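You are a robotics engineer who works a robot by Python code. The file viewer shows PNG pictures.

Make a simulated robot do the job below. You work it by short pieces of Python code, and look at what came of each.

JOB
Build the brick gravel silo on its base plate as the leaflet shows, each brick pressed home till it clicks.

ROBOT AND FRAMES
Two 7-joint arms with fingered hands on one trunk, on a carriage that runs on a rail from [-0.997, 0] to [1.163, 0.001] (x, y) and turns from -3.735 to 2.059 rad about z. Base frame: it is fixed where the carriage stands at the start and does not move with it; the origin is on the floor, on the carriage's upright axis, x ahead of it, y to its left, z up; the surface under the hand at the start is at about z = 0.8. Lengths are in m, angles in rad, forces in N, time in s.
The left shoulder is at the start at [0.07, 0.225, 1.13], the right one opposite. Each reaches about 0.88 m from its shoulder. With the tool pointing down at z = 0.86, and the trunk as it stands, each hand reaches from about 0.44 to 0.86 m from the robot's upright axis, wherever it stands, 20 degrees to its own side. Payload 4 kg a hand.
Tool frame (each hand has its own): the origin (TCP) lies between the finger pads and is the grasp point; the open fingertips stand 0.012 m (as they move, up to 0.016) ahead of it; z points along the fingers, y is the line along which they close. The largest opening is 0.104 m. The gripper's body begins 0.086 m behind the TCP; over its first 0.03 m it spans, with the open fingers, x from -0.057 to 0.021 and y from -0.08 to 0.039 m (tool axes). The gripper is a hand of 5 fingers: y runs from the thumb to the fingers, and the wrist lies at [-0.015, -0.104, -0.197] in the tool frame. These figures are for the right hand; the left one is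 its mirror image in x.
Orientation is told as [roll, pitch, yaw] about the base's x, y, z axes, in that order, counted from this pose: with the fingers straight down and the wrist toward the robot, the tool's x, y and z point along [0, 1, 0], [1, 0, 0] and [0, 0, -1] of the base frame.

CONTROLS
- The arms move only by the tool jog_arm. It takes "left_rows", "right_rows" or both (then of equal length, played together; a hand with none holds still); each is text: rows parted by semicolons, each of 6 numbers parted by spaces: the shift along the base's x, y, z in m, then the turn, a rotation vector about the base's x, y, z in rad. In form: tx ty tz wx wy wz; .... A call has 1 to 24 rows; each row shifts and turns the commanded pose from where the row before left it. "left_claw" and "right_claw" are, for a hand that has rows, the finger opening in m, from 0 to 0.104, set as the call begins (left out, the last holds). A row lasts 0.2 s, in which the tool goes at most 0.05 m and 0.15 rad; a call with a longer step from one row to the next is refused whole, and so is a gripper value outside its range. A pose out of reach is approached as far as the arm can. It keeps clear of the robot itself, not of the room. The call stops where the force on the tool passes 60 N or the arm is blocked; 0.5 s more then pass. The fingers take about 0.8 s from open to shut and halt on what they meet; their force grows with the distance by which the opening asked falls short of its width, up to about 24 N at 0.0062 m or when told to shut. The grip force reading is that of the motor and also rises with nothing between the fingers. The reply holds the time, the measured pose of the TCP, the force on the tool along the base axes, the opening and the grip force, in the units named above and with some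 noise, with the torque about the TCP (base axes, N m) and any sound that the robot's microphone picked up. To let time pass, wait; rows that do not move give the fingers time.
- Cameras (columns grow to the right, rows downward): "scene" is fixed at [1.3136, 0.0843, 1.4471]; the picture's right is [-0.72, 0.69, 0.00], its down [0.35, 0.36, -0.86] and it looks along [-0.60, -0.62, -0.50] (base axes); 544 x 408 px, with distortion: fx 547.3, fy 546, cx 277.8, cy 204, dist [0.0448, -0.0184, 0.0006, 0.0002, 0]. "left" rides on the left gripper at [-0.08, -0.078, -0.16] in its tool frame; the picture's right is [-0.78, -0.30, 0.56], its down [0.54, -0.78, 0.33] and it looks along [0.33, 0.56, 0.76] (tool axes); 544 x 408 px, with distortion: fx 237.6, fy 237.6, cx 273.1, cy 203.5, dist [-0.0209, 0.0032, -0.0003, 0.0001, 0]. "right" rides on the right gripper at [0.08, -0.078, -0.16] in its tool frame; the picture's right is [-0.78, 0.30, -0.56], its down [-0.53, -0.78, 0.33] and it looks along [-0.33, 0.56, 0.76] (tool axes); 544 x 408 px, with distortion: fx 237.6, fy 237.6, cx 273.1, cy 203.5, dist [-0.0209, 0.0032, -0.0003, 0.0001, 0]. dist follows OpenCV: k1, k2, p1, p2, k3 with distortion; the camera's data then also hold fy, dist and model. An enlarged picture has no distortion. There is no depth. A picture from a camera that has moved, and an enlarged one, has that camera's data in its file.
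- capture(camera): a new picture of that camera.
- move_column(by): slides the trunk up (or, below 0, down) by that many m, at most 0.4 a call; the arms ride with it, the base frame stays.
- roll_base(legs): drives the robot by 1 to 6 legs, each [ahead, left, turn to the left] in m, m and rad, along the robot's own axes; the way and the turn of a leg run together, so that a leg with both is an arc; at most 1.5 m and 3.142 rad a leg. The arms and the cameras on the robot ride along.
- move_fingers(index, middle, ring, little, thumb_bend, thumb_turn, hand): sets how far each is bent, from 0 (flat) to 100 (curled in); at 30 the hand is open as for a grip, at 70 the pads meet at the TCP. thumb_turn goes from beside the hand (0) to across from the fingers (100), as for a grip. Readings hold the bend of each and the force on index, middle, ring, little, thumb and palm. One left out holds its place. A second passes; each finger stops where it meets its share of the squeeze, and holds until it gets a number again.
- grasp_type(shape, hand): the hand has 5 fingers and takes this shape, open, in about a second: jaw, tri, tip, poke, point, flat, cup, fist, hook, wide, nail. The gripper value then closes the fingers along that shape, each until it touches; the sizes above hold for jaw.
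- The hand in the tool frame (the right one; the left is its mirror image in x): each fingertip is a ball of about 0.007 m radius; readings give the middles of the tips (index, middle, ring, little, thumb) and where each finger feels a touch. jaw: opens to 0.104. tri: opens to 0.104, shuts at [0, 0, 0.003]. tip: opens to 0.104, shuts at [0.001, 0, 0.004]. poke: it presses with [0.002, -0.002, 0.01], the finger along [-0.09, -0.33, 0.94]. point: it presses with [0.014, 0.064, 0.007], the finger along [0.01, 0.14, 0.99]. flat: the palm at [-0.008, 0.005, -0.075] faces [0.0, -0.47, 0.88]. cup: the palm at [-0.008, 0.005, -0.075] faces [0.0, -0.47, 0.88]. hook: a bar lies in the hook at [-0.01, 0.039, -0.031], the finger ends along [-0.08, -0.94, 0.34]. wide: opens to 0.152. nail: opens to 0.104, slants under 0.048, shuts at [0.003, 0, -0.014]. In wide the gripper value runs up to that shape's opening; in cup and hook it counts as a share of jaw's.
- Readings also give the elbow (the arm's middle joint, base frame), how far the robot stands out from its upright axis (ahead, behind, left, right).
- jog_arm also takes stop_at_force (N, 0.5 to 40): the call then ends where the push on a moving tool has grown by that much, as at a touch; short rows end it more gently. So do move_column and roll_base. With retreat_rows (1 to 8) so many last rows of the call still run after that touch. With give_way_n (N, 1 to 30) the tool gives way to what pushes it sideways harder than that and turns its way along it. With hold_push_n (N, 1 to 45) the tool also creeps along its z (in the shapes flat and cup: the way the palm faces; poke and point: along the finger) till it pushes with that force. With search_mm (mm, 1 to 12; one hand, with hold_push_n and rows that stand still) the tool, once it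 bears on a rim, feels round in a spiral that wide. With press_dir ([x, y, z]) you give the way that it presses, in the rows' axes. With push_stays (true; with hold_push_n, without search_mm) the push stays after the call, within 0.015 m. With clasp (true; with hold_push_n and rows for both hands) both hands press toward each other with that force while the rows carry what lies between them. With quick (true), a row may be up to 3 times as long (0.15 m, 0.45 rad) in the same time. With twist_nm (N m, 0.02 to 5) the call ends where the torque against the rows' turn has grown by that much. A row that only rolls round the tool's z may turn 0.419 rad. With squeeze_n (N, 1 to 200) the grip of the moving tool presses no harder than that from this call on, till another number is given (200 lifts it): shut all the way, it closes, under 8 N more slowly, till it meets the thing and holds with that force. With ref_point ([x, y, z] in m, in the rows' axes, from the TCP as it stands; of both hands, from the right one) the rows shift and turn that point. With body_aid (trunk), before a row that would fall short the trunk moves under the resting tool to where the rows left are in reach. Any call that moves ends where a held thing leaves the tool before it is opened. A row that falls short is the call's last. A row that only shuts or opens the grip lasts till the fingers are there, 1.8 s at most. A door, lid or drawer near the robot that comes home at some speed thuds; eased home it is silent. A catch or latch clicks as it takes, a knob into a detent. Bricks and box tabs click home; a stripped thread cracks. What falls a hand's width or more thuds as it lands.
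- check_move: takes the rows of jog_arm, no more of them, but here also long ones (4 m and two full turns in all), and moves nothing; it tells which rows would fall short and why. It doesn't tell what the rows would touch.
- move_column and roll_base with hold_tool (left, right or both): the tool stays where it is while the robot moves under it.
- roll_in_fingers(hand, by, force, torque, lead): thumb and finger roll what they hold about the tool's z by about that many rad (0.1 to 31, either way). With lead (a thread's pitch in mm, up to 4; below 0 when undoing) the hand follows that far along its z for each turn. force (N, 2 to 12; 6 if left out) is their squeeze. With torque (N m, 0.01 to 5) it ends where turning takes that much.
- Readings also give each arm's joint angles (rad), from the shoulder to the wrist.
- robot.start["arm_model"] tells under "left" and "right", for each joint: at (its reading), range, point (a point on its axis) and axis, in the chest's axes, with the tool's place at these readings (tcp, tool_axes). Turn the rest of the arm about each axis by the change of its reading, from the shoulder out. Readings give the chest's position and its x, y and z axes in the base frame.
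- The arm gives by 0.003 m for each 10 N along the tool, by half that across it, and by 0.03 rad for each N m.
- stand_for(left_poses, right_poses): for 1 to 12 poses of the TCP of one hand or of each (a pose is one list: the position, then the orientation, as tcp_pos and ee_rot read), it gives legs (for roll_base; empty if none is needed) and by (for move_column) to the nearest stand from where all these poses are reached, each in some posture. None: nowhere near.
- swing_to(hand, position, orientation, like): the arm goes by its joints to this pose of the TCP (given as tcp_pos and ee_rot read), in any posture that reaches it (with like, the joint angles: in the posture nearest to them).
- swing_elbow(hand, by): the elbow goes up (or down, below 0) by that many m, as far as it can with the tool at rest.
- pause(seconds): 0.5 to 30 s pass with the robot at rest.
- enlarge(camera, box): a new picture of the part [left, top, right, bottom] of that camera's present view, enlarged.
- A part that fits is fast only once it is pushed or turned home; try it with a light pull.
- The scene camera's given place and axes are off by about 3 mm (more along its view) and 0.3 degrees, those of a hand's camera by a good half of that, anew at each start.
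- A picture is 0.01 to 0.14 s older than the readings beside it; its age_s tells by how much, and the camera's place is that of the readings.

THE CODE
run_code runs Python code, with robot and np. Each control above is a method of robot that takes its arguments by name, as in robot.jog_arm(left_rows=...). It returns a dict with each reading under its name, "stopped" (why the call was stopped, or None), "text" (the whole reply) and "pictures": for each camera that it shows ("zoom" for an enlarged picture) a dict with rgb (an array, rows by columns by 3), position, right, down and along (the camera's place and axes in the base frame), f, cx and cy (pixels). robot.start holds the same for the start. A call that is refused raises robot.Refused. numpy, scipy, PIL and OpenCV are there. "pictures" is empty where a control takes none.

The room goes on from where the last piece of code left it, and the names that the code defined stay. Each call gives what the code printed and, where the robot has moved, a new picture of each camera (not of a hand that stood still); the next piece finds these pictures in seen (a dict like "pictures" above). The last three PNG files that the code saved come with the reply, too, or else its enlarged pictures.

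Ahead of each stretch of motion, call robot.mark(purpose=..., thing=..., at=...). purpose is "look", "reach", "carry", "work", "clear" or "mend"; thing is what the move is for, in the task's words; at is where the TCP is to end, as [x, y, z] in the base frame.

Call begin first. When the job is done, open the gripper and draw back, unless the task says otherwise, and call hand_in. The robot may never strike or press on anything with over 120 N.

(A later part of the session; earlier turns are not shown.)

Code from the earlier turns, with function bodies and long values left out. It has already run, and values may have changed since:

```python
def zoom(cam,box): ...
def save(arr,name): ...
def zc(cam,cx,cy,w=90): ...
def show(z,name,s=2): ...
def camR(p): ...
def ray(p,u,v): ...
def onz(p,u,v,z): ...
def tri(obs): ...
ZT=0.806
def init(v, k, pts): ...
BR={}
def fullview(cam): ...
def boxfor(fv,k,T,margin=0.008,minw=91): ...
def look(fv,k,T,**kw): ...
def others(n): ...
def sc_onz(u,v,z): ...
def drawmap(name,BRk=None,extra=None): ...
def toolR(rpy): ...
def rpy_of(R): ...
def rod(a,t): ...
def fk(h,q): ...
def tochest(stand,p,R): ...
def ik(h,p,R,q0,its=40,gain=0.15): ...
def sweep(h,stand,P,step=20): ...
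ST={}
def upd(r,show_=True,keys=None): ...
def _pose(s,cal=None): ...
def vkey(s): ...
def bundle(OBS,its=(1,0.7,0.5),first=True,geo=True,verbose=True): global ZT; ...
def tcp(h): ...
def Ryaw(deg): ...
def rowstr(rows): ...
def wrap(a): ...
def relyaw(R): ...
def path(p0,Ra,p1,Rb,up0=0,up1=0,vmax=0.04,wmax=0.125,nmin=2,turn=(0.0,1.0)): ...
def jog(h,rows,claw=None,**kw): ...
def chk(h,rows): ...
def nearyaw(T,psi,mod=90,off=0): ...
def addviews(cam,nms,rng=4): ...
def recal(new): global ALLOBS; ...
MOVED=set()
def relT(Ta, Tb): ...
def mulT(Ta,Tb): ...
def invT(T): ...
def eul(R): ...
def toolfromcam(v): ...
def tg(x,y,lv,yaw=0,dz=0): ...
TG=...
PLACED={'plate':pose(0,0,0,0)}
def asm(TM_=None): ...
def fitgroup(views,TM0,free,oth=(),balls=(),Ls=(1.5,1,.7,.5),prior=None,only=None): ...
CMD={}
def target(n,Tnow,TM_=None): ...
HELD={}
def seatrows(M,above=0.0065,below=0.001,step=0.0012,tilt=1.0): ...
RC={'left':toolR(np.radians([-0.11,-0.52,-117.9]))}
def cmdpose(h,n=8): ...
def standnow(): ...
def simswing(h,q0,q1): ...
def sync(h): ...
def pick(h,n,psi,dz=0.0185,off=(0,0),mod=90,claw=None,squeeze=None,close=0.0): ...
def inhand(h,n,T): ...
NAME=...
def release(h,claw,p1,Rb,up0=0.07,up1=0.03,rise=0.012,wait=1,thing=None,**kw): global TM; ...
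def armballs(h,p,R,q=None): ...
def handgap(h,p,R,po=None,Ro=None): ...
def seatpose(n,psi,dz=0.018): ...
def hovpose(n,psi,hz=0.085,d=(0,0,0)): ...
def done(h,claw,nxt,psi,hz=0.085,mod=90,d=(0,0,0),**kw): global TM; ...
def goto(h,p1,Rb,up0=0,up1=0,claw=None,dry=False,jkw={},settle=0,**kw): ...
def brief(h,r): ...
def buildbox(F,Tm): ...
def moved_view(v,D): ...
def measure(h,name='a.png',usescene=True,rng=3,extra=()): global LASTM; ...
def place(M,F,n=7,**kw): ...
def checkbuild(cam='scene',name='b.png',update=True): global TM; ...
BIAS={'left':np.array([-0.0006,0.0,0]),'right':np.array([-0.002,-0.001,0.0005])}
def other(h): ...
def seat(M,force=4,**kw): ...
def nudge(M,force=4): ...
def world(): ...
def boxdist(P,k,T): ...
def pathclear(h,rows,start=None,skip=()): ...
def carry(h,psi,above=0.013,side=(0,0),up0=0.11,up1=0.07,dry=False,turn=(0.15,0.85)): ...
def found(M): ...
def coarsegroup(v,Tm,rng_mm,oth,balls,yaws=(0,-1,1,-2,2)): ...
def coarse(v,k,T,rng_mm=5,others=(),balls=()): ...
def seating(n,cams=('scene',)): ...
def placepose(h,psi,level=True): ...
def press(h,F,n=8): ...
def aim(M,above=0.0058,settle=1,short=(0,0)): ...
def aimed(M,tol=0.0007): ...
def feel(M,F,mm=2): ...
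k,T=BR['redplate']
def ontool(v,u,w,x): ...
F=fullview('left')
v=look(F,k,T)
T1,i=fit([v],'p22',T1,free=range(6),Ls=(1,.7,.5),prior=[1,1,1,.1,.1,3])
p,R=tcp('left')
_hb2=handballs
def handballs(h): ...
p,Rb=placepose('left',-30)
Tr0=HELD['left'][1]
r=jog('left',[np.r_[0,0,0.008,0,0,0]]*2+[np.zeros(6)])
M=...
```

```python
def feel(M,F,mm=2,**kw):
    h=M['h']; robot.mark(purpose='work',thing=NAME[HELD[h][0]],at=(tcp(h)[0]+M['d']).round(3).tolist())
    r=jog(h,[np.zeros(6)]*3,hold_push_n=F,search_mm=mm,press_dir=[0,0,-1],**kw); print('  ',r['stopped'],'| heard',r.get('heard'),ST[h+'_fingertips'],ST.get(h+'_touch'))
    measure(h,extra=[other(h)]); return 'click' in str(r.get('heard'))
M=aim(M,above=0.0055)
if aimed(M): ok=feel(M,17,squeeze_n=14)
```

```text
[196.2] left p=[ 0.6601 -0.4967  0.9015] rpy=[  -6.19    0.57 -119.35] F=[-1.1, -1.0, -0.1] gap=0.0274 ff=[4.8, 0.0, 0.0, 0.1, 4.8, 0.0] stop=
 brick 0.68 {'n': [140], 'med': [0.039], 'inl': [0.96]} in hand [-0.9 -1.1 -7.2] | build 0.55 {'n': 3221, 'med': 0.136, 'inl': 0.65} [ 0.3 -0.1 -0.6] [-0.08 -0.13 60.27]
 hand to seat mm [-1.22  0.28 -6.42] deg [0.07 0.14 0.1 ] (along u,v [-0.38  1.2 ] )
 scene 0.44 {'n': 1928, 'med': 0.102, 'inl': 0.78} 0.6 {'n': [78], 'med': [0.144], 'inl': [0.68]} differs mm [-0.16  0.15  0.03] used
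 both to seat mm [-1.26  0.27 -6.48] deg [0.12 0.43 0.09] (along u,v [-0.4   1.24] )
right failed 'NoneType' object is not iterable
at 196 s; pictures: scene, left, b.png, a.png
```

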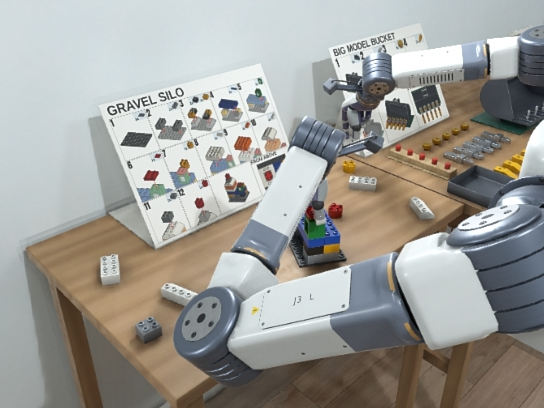

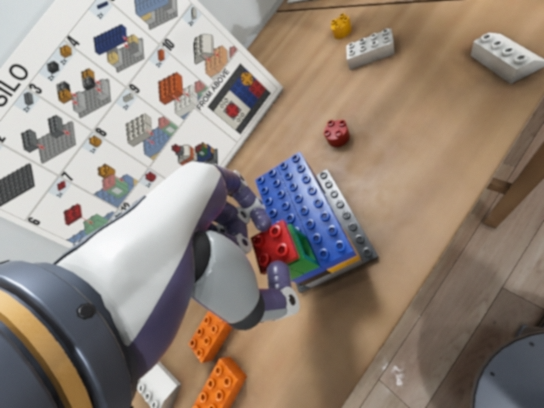

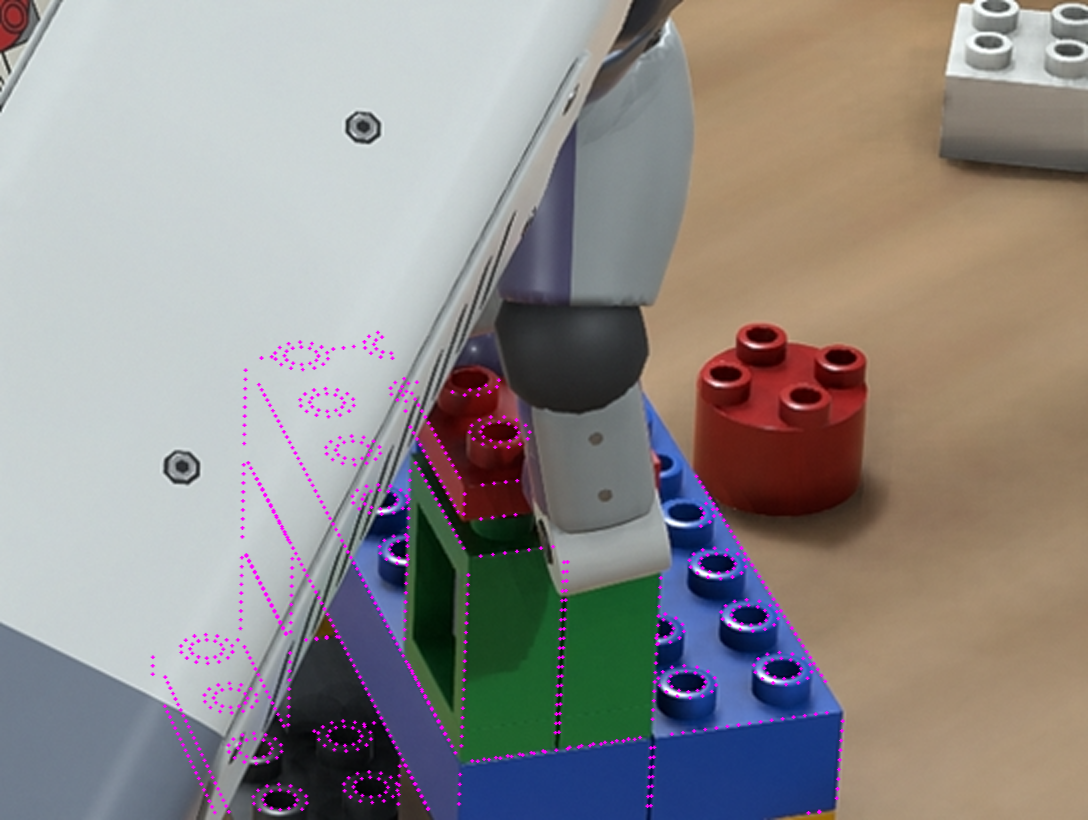

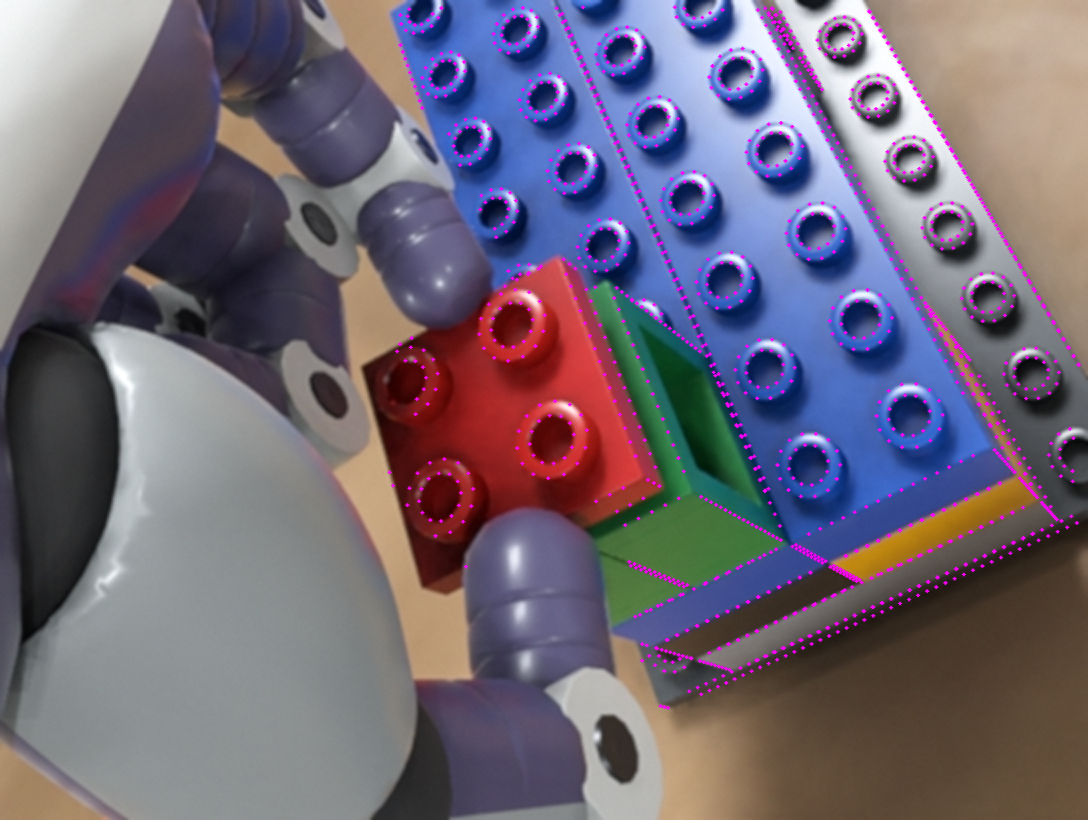

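```python
M['w']=M['w']*0
M=aim(M,above=0.0053)
if aimed(M): ok=feel(M,17,squeeze_n=14)
```

```text
[196.9] left p=[ 0.6581 -0.4959  0.9019] rpy=[  -6.19    0.46 -119.35] F=[-0.3, 0.0, -1.4] gap=0.0274 ff=[4.9, 0.1, 0.0, 0.0, 4.8, 0.0] stop=
 brick 0.75 {'n': [142], 'med': [0.038], 'inl': [0.99]} in hand [-1.2 -1.1 -6.4] | build 0.54 {'n': 3156, 'med': 0.133, 'inl': 0.66} [-0.6  1.2  0.1] [ 0.04 -0.24 60.26]
 hand to seat mm [ 0.21  0.33 -5.22] deg [0.06 0.22 0.07] (along u,v [ 0.37 -0.02] )
 scene 0.44 {'n': 1887, 'med': 0.106, 'inl': 0.77} 0.59 {'n': [79], 'med': [0.068], 'inl': [0.87]} differs mm [ 0.05 -0.13  0.08] used
 both to seat mm [ 0.18  0.42 -5.17] deg [0.28 0.39 0.13] (along u,v [0.43 0.05] )
right failed 'NoneType' object is not iterable
[213.9] left p=[ 0.6567 -0.4962  0.8986] rpy=[  -6.25    0.46 -119.29] F=[2.5, -0.9, 4.9] gap=0.0265 ff=[13.8, 0.0, 0.1, 0.0, 14.0, 0.0] stop= the left tool went since the first touch: [-0.0005, -0.0008, -0.0002]
   None | heard None [[-0.0015, 0.0198, -0.0138], [0.0092, -0.0021, -0.058], [0.0242, -0.0046, -0.0654], [0.037, -0.0046, -0.07], [-0.0024, -0.0225, -0.0139]] [[0.0007, 0.0151, -0.009], None, None, None, [0.0013, -0.017, -0.0092]]
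 brick 0.7 {'n': [148], 'med': [0.035], 'inl': [0.97]} in hand [-2.  -0.5 -7. ] | build 0.52 {'n': 3084, 'med': 0.133, 'inl': 0.65} [-2.8 -0.2 -0. ] [-0.04 -0.17 60.46]
 hand to seat mm [ 0.24 -0.27 -2.75] deg [-0.41 -2.19 -0.19] (along u,v [-0.12 -0.34] )
 scene 0.42 {'n': 1780, 'med': 0.101, 'inl': 0.79} 0.57 {'n': [73], 'med': [0.085], 'inl': [0.79]} differs mm [ 0.19 -0.22  0.01] used
 both to seat mm [ 0.2  -0.07 -2.51] deg [-0.21 -2.03 -0.12] (along u,v [ 0.03 -0.2 ] )
right failed 'NoneType' object is not iterable
at 214 s; pictures: scene, left, b.png, a.png
```

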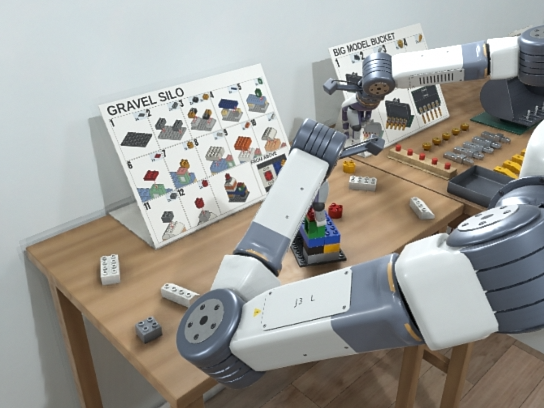

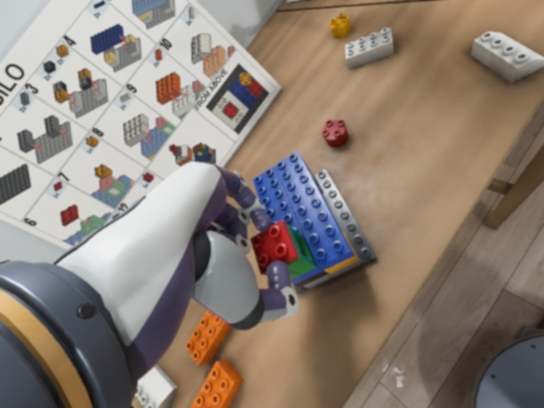

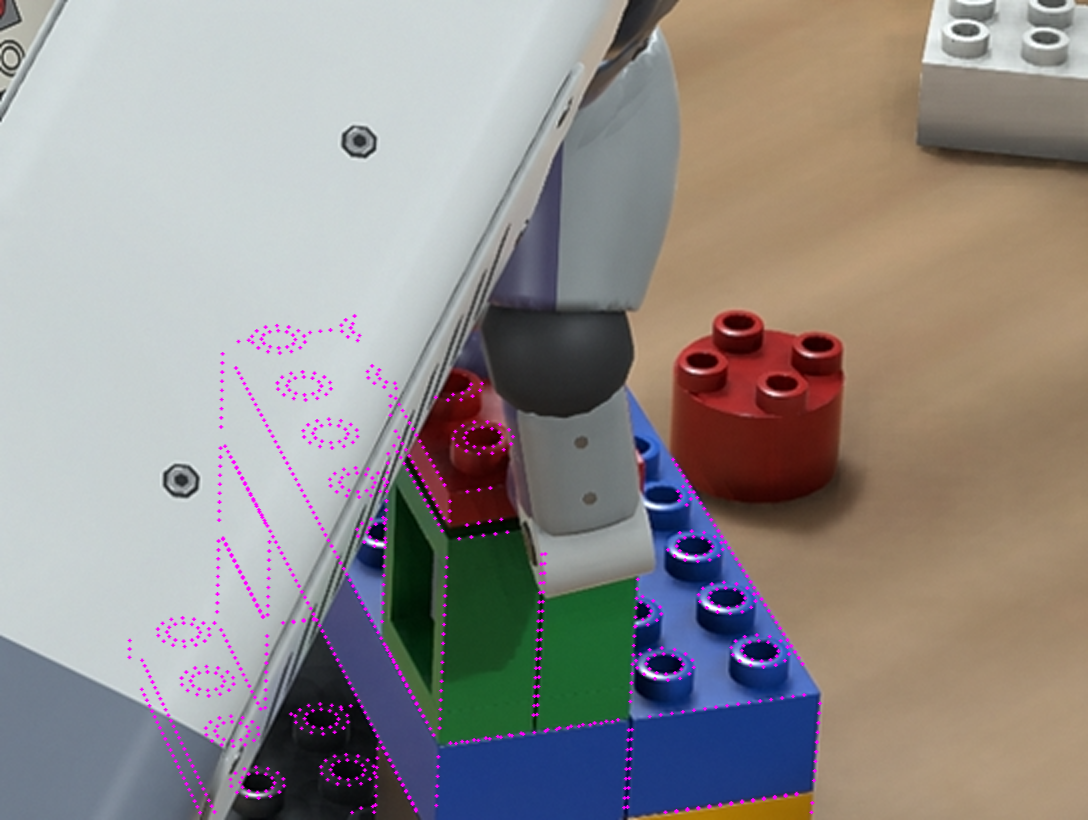

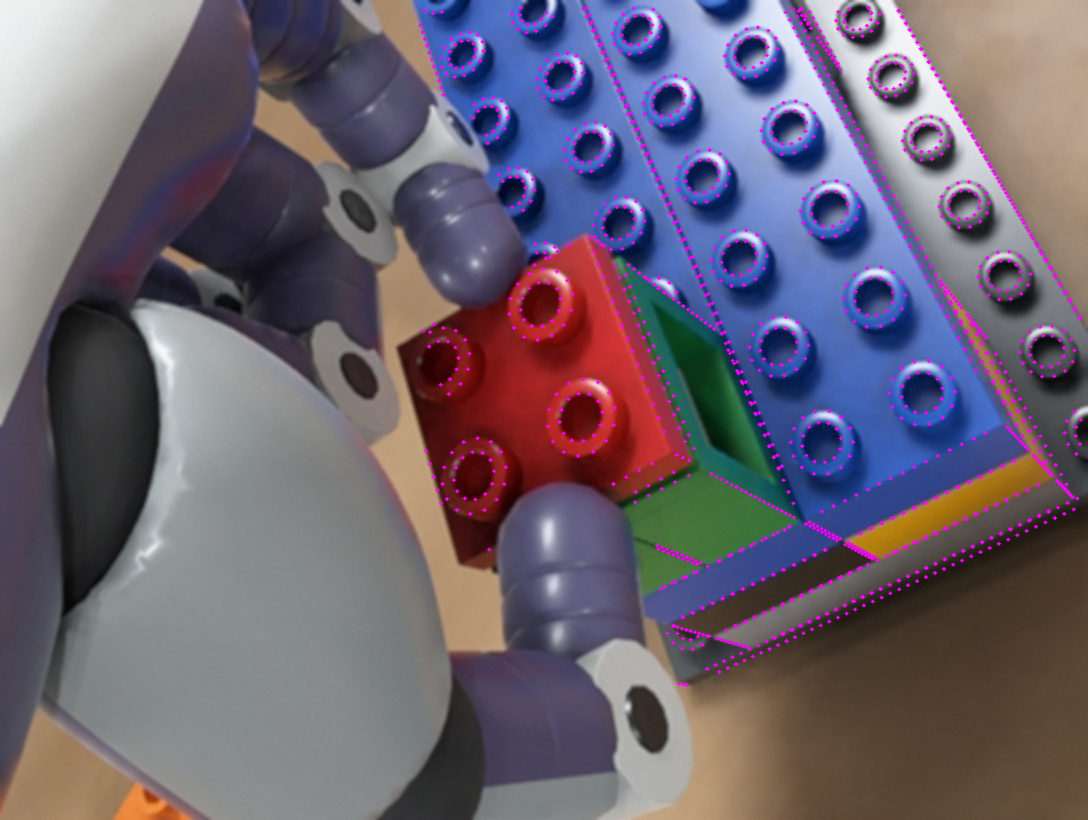

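```python
heard,M3=press('left',16,6)
```

```text
[215.3] left p=[ 0.6574 -0.4954  0.8935] rpy=[  -6.25    0.11 -119.46] F=[1.7, 1.3, 15.5] gap=0.0271 ff=[18.4, 0.1, 0.1, 0.0, 24.2, 0.0] stop=
   heard None tips [[-0.0017, 0.019, -0.0154], [0.0092, -0.0021, -0.058], [0.0242, -0.0046, -0.0654], [0.037, -0.0046, -0.07], [-0.0022, -0.0221, -0.016]] M [0.08, -0.05, -0.01]
 brick 0.53 {'n': [142], 'med': [0.031], 'inl': [0.97]} in hand [ -2.3   1.4 -10.9] | build 0.51 {'n': 3111, 'med': 0.137, 'inl': 0.64} [-2.9 -1.1 -0.2] [-0.04 -0.14 60.45]
 hand to seat mm [ 0.32 -0.36 -1.77] deg [-0.29 -4.59 -0.23] (along u,v [-0.16 -0.46] )
 scene 0.4 {'n': 1649, 'med': 0.108, 'inl': 0.76} 0.47 {'n': [57], 'med': [0.058], 'inl': [0.7]} differs mm [ 0.21 -0.2  -0.04] used
 both to seat mm [ 0.29 -0.15 -1.55] deg [-0.01 -4.48 -0.09] (along u,v [ 0.01 -0.32] )
right failed 'NoneType' object is not iterable
at 215 s; pictures: scene, left, b.png, a.png
```

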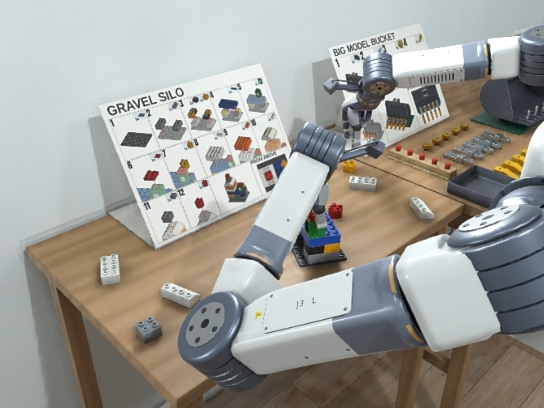

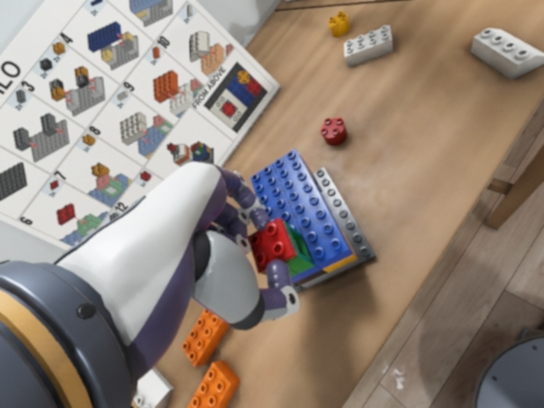

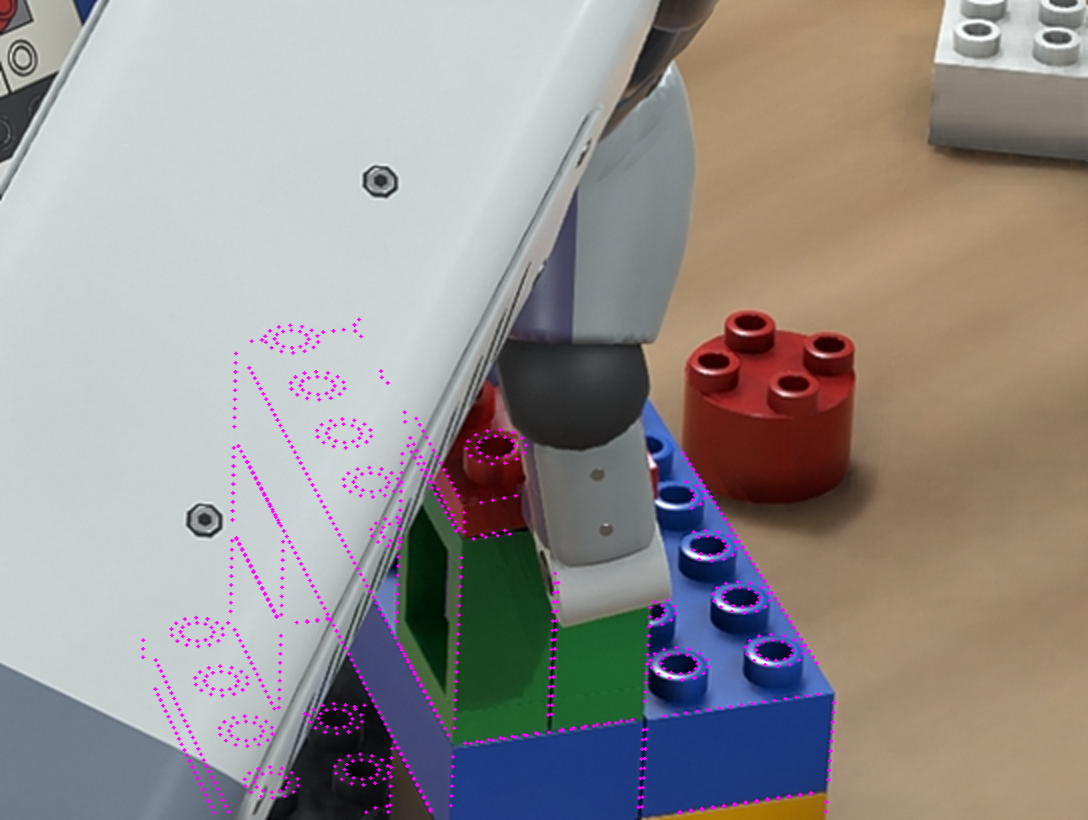

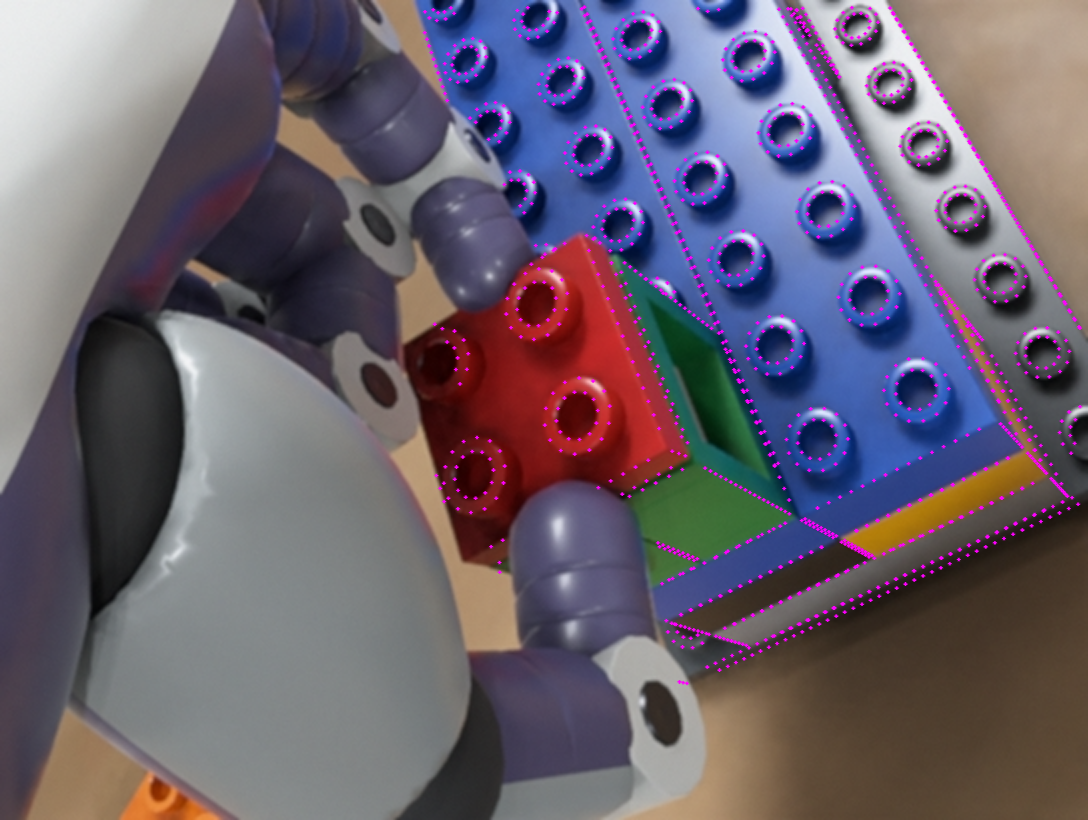

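```python
Ta=M3['Ta']; TM=(np.r_[Ta[0][:2]-BIAS['left'][:2],ZT],Rz(yawof(Ta[1])))
Tt=mulT(TM,TG['redplate']); Rb=Ryaw(nearyaw(Tt,-30)); tipoff=np.array([-0.002,-0.002,0.010])
spot=Tt[0]+[-0.0015,0,0.0064]; above=spot+[0,0,0.018]-Rb@tipoff; print(spot,above)
r=release('left',0.042,above,Rb,up0=0.01,up1=0,rise=0.012,thing=NAME['redplate'],turn=(0,1))
robot.mark(purpose='work',thing=NAME['redplate'],at=(spot-Rb@tipoff).round(3).tolist())
r=upd(robot.grasp_type(shape='poke',hand='left')); brief('left',r); print(ST['left_fingertips'])
F=fullview('left'); v=look(F,'p22',Tt,margin=0.025); bs=handballs('left')
T1,s=coarse(v,'p22',(Tt[0]+[0,0,0.0015],M3['Tb'][1]),4,(),bs); T1,i=fit([v],'p22',T1,free=range(6),balls=bs,Ls=(1,.7,.5),prior=[1,1,1,3,3,3]); print(s,i,(T1[0]-Tt[0])*1e3,eul(T1[1]))
p,R=tcp('left'); tip=p+R@ST['left_fingertips'][0]; print('tip minus plate middle',(tip-T1[0])*1e3)
save(overlay(v,[('p22',T1)],balls=bs),'a.png')
```

```text
[ 0.65531991 -0.49621262  0.9092804 ] [ 0.65607349 -0.49893881  0.9372804 ]
   commanded minus measured mm [-0.2 -0.7 -8.6] F 15.5
[216.8] left p=[ 0.6561 -0.4984  0.9384] rpy=[   0.11   -0.06 -119.75] F=[0.5, 0.2, -0.3] gap=0.043 ff=[0.0, 0.1, 0.1, 0.1, 0.1, 0.1] stop=
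   off by mm [0.  0.5 1.1] deg [-0.11 -0.07 -0.2 ] q [1.044, 0.414, -0.967, 2.049, 0.784, -1.635, 0.726]
[218.4] left p=[ 0.6559 -0.4985  0.9387] rpy=[   0.11   -0.17 -119.75] F=[0.8, 0.0, -0.4] gap=0.0 ff=[0.0, 0.0, 0.0, 0.0, 0.0, 0.0] stop=
[[-0.0016, 0.004, 0.0035], [0.0097, -0.0034, -0.0449], [0.0242, -0.0074, -0.0534], [0.0383, -0.0092, -0.0575], [-0.0117, -0.0003, -0.0357]]
0.5776888154554953 {'n': [149], 'med': [0.048], 'inl': [0.78]} [-1.17250774  0.7378718   0.7698524 ] [  1.98  -4.43 150.49]
tip minus plate middle [-3.12042193 -5.71678733 31.55856854]
at 218 s; pictures: scene, left, a.png
```

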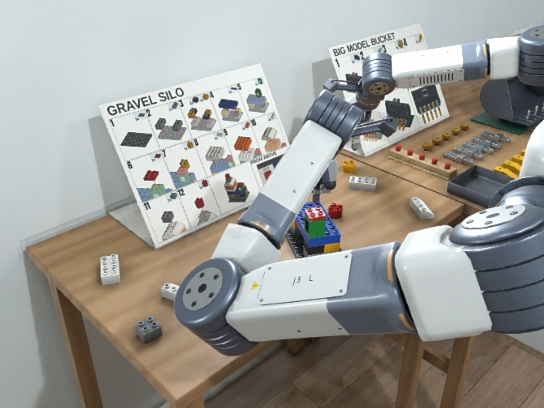

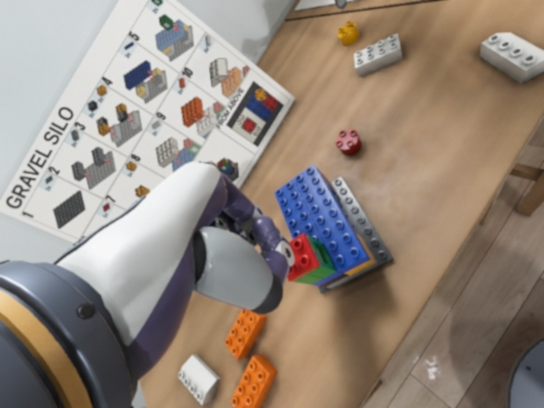

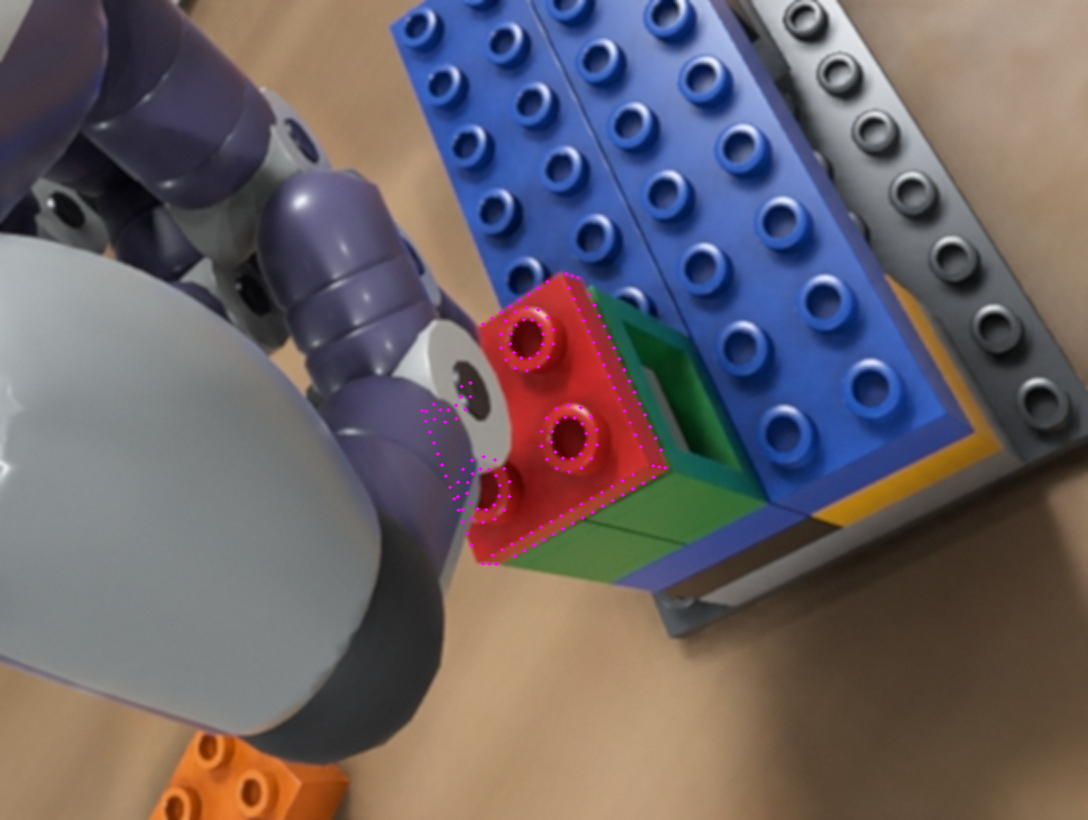

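```python
d=T1[0]+[-0.001,0,0.0165]-tip
r=jog('left',[np.r_[d[0]*.7,d[1]*.7,d[2]*.4,0,0,0],np.r_[d[0]*.3,d[1]*.3,d[2]*.4,0,0,0],np.r_[0,0,d[2]*.2,0,0,0]])
r=jog('left',[np.zeros(6)]*7,hold_push_n=15,press_dir=[0,0,-1]); print(r.get('heard'),ST['left_fingertips'],ST.get('left_touch'))
F=fullview('left'); v=look(F,'p22',Tt,margin=0.025); show({'rgb':v.rgb},'a.png')
F=fullview('scene'); v=look(F,'p22',Tt,margin=0.025); show({'rgb':v.rgb},'b.png')
```

```text
[219.5] left p=[ 0.6582 -0.4926  0.9219] rpy=[   0.11   -0.17 -119.75] F=[0.7, -0.3, 1.0] gap=0.0 ff=[1.2, 0.1, 0.0, 0.0, 0.1, 0.1] stop=
[221.1] left p=[ 0.6578 -0.4936  0.9191] rpy=[  -0.06   -0.63 -119.63] F=[-0.1, -2.7, 14.3] gap=0.0 ff=[15.6, 0.1, 0.1, 0.1, 0.0, 0.1] stop= heard: click
click [[-0.0028, -0.0024, 0.0021], [0.0085, -0.0047, -0.0466], [0.0257, -0.0077, -0.0544], [0.0369, -0.0086, -0.0609], [-0.0059, -0.0035, -0.0406]] [[-0.0052, -0.0006, 0.0079], None, None, None, None]
at 221 s; pictures: scene, left, a.png, b.png
```

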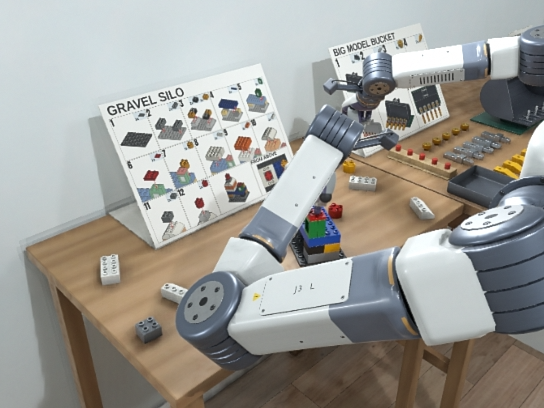

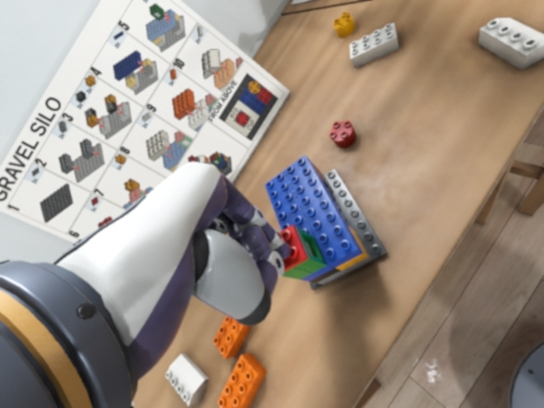

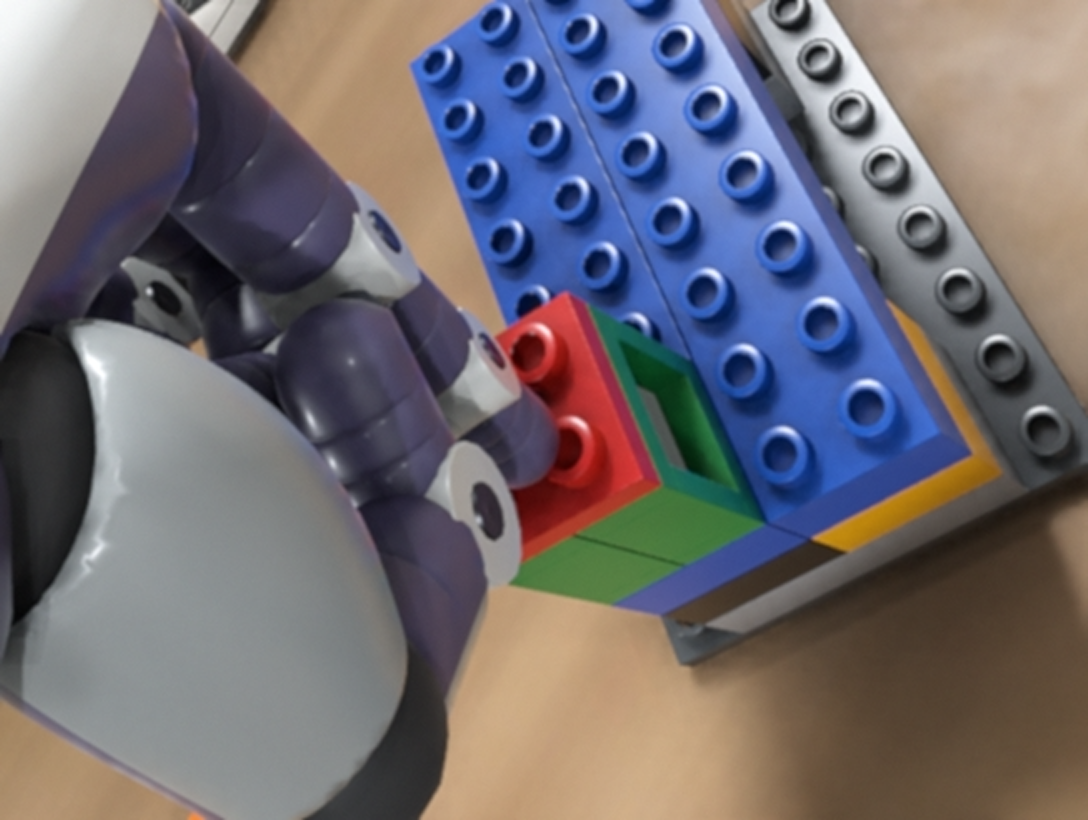

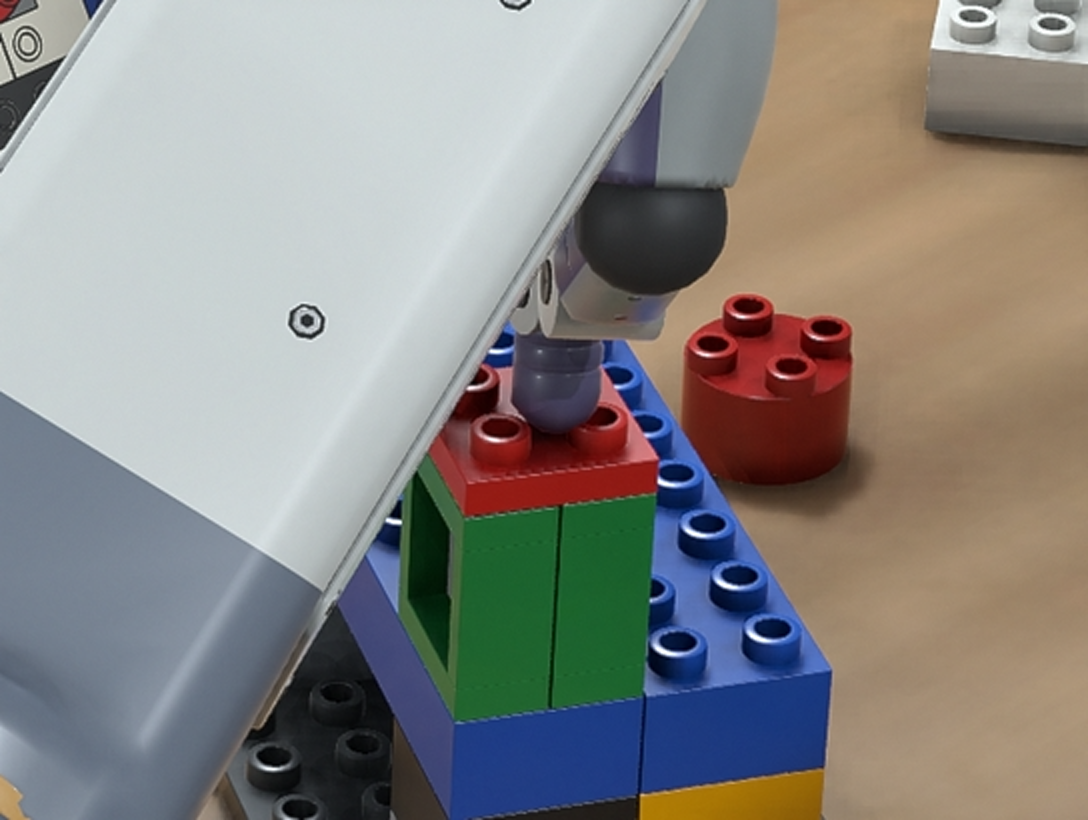

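```python
PLACED['redplate']=TG['redplate']; RC['left']=Rb
hov,Rh=hovpose('white1',-27,0.085)
r=release('left',None,hov,Rh,up0=0.04,up1=0.04,rise=0.012,wait=0,thing=NAME['redplate'])
va=checkbuild('scene'); seating('redplate')
robot.mark(purpose='reach',thing=NAME['yround'],at=(BR['yround'][1][0]+[0,0,0.018]).round(3).tolist())
r=upd(robot.grasp_type(shape='tri',hand='right')); brief('right',r); CMD['right']=None
F=fullview('right'); v=look(F,*BR['yround']); T1,s=coarse(v,*BR['yround'],3,(),handballs('right')); T1,i=fit([v],'round',T1,free=range(6),Ls=(1,.7,.5),prior=[1,1,1,.1,.1,3]); print(s,i,(T1[0]-BR['yround'][1][0])*1e3,eul(T1[1]))
ok=pick('right','yround',-33,dz=0.0175,claw=0.046,squeeze=18)
carry('right',-30,side=(0,0.006),up0=0.14,up1=0.08,dry=True)
```

```text
commanded minus measured mm [ 0.1  0.7 -7.3] F 14.3
[224.7] left p=[ 0.9655 -0.73    0.8862] rpy=[  -0.29    0.06 -117.69] F=[-0.1, 0.5, 0.0] gap=0.0 ff=[0.1, 0.0, 0.0, 0.0, 0.0, 0.0] stop=
   off by mm [0.9 0.6 0.7] deg [ 0.18  0.23 -0.31] q [1.126, 0.599, -0.716, 0.977, 1.155, -1.203, -0.37]
 build from scene 0.49 {'n': 1794, 'med': 0.114, 'inl': 0.76} shift mm [ 0.08 -0.34  0.  ] at [ 0.6193 -0.5304  0.8005] yaw 60.5 ok
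   scene 0.5 {'n': 2855, 'med': 0.092, 'inl': 0.83}
 seating redplate {'n': [190], 'med': [0.066], 'inl': [0.93]} corner heights mm [-0.08, 0.41, 0.11, 0.6]
[225.6] right p=[ 0.3088 -0.6964  0.8871] rpy=[   0.17    0.06 -123.24] F=[-0.9, -0.8, -1.2] gap=0.0934 ff=[0.0, 0.0, 0.0, 0.0, 0.0, 0.1] stop=
0.747888746976858 {'n': [150], 'med': [0.041], 'inl': [0.99]} [-2.90586424  0.07945049  0.32487378] [  0.     0.   146.51]
[227.4] right p=[ 0.3084 -0.6955  0.8174] rpy=[   0.11    0.06 -123.64] F=[1.0, -0.4, 1.3] gap=0.0437 ff=[0.0, 0.0, 0.0, 0.0, 0.0, 0.0] stop=
   off by mm [ 0.2  1.5 -0.6] deg [-0.02 -0.13 -0.03]
[229.2] right p=[ 0.3083 -0.6956  0.8179] rpy=[   0.11   -0.06 -123.64] F=[-0.1, -0.7, -0.4] gap=0.0267 ff=[4.6, 5.8, 0.0, 0.1, 10.2, 0.0] stop=
   tips [[0.0074, 0.0189, 0.0043], [-0.0088, 0.02, 0.0027], [-0.0251, -0.0075, -0.0597], [-0.0361, -0.0078, -0.0666], [-0.0003, -0.0204, 0.0019]] touch [[0.0051, 0.013, 0.0034], [-0.0067, 0.016, 0.0029], None, None, [0.0001, -0.0152, 0.0028]]
   in hand 0.31 {'n': [106], 'med': [0.121], 'inl': [0.54]} [-2.4  2.5 15.6] moved [-3.2  0.6  1.9] [  0.81  -0.98 143.36] was 146.39
   clearance hand-white2:29 hand-white2:35 hand-white2:40 white2:52 white2:69 white2:83 white2:97 blue2:81 blue2:67 blue2:59 redplate:42 redplate:18 hand-win2:7 hand-win2:5
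   not carried
at 229 s; pictures: scene, right, left, b.png, c.png
```

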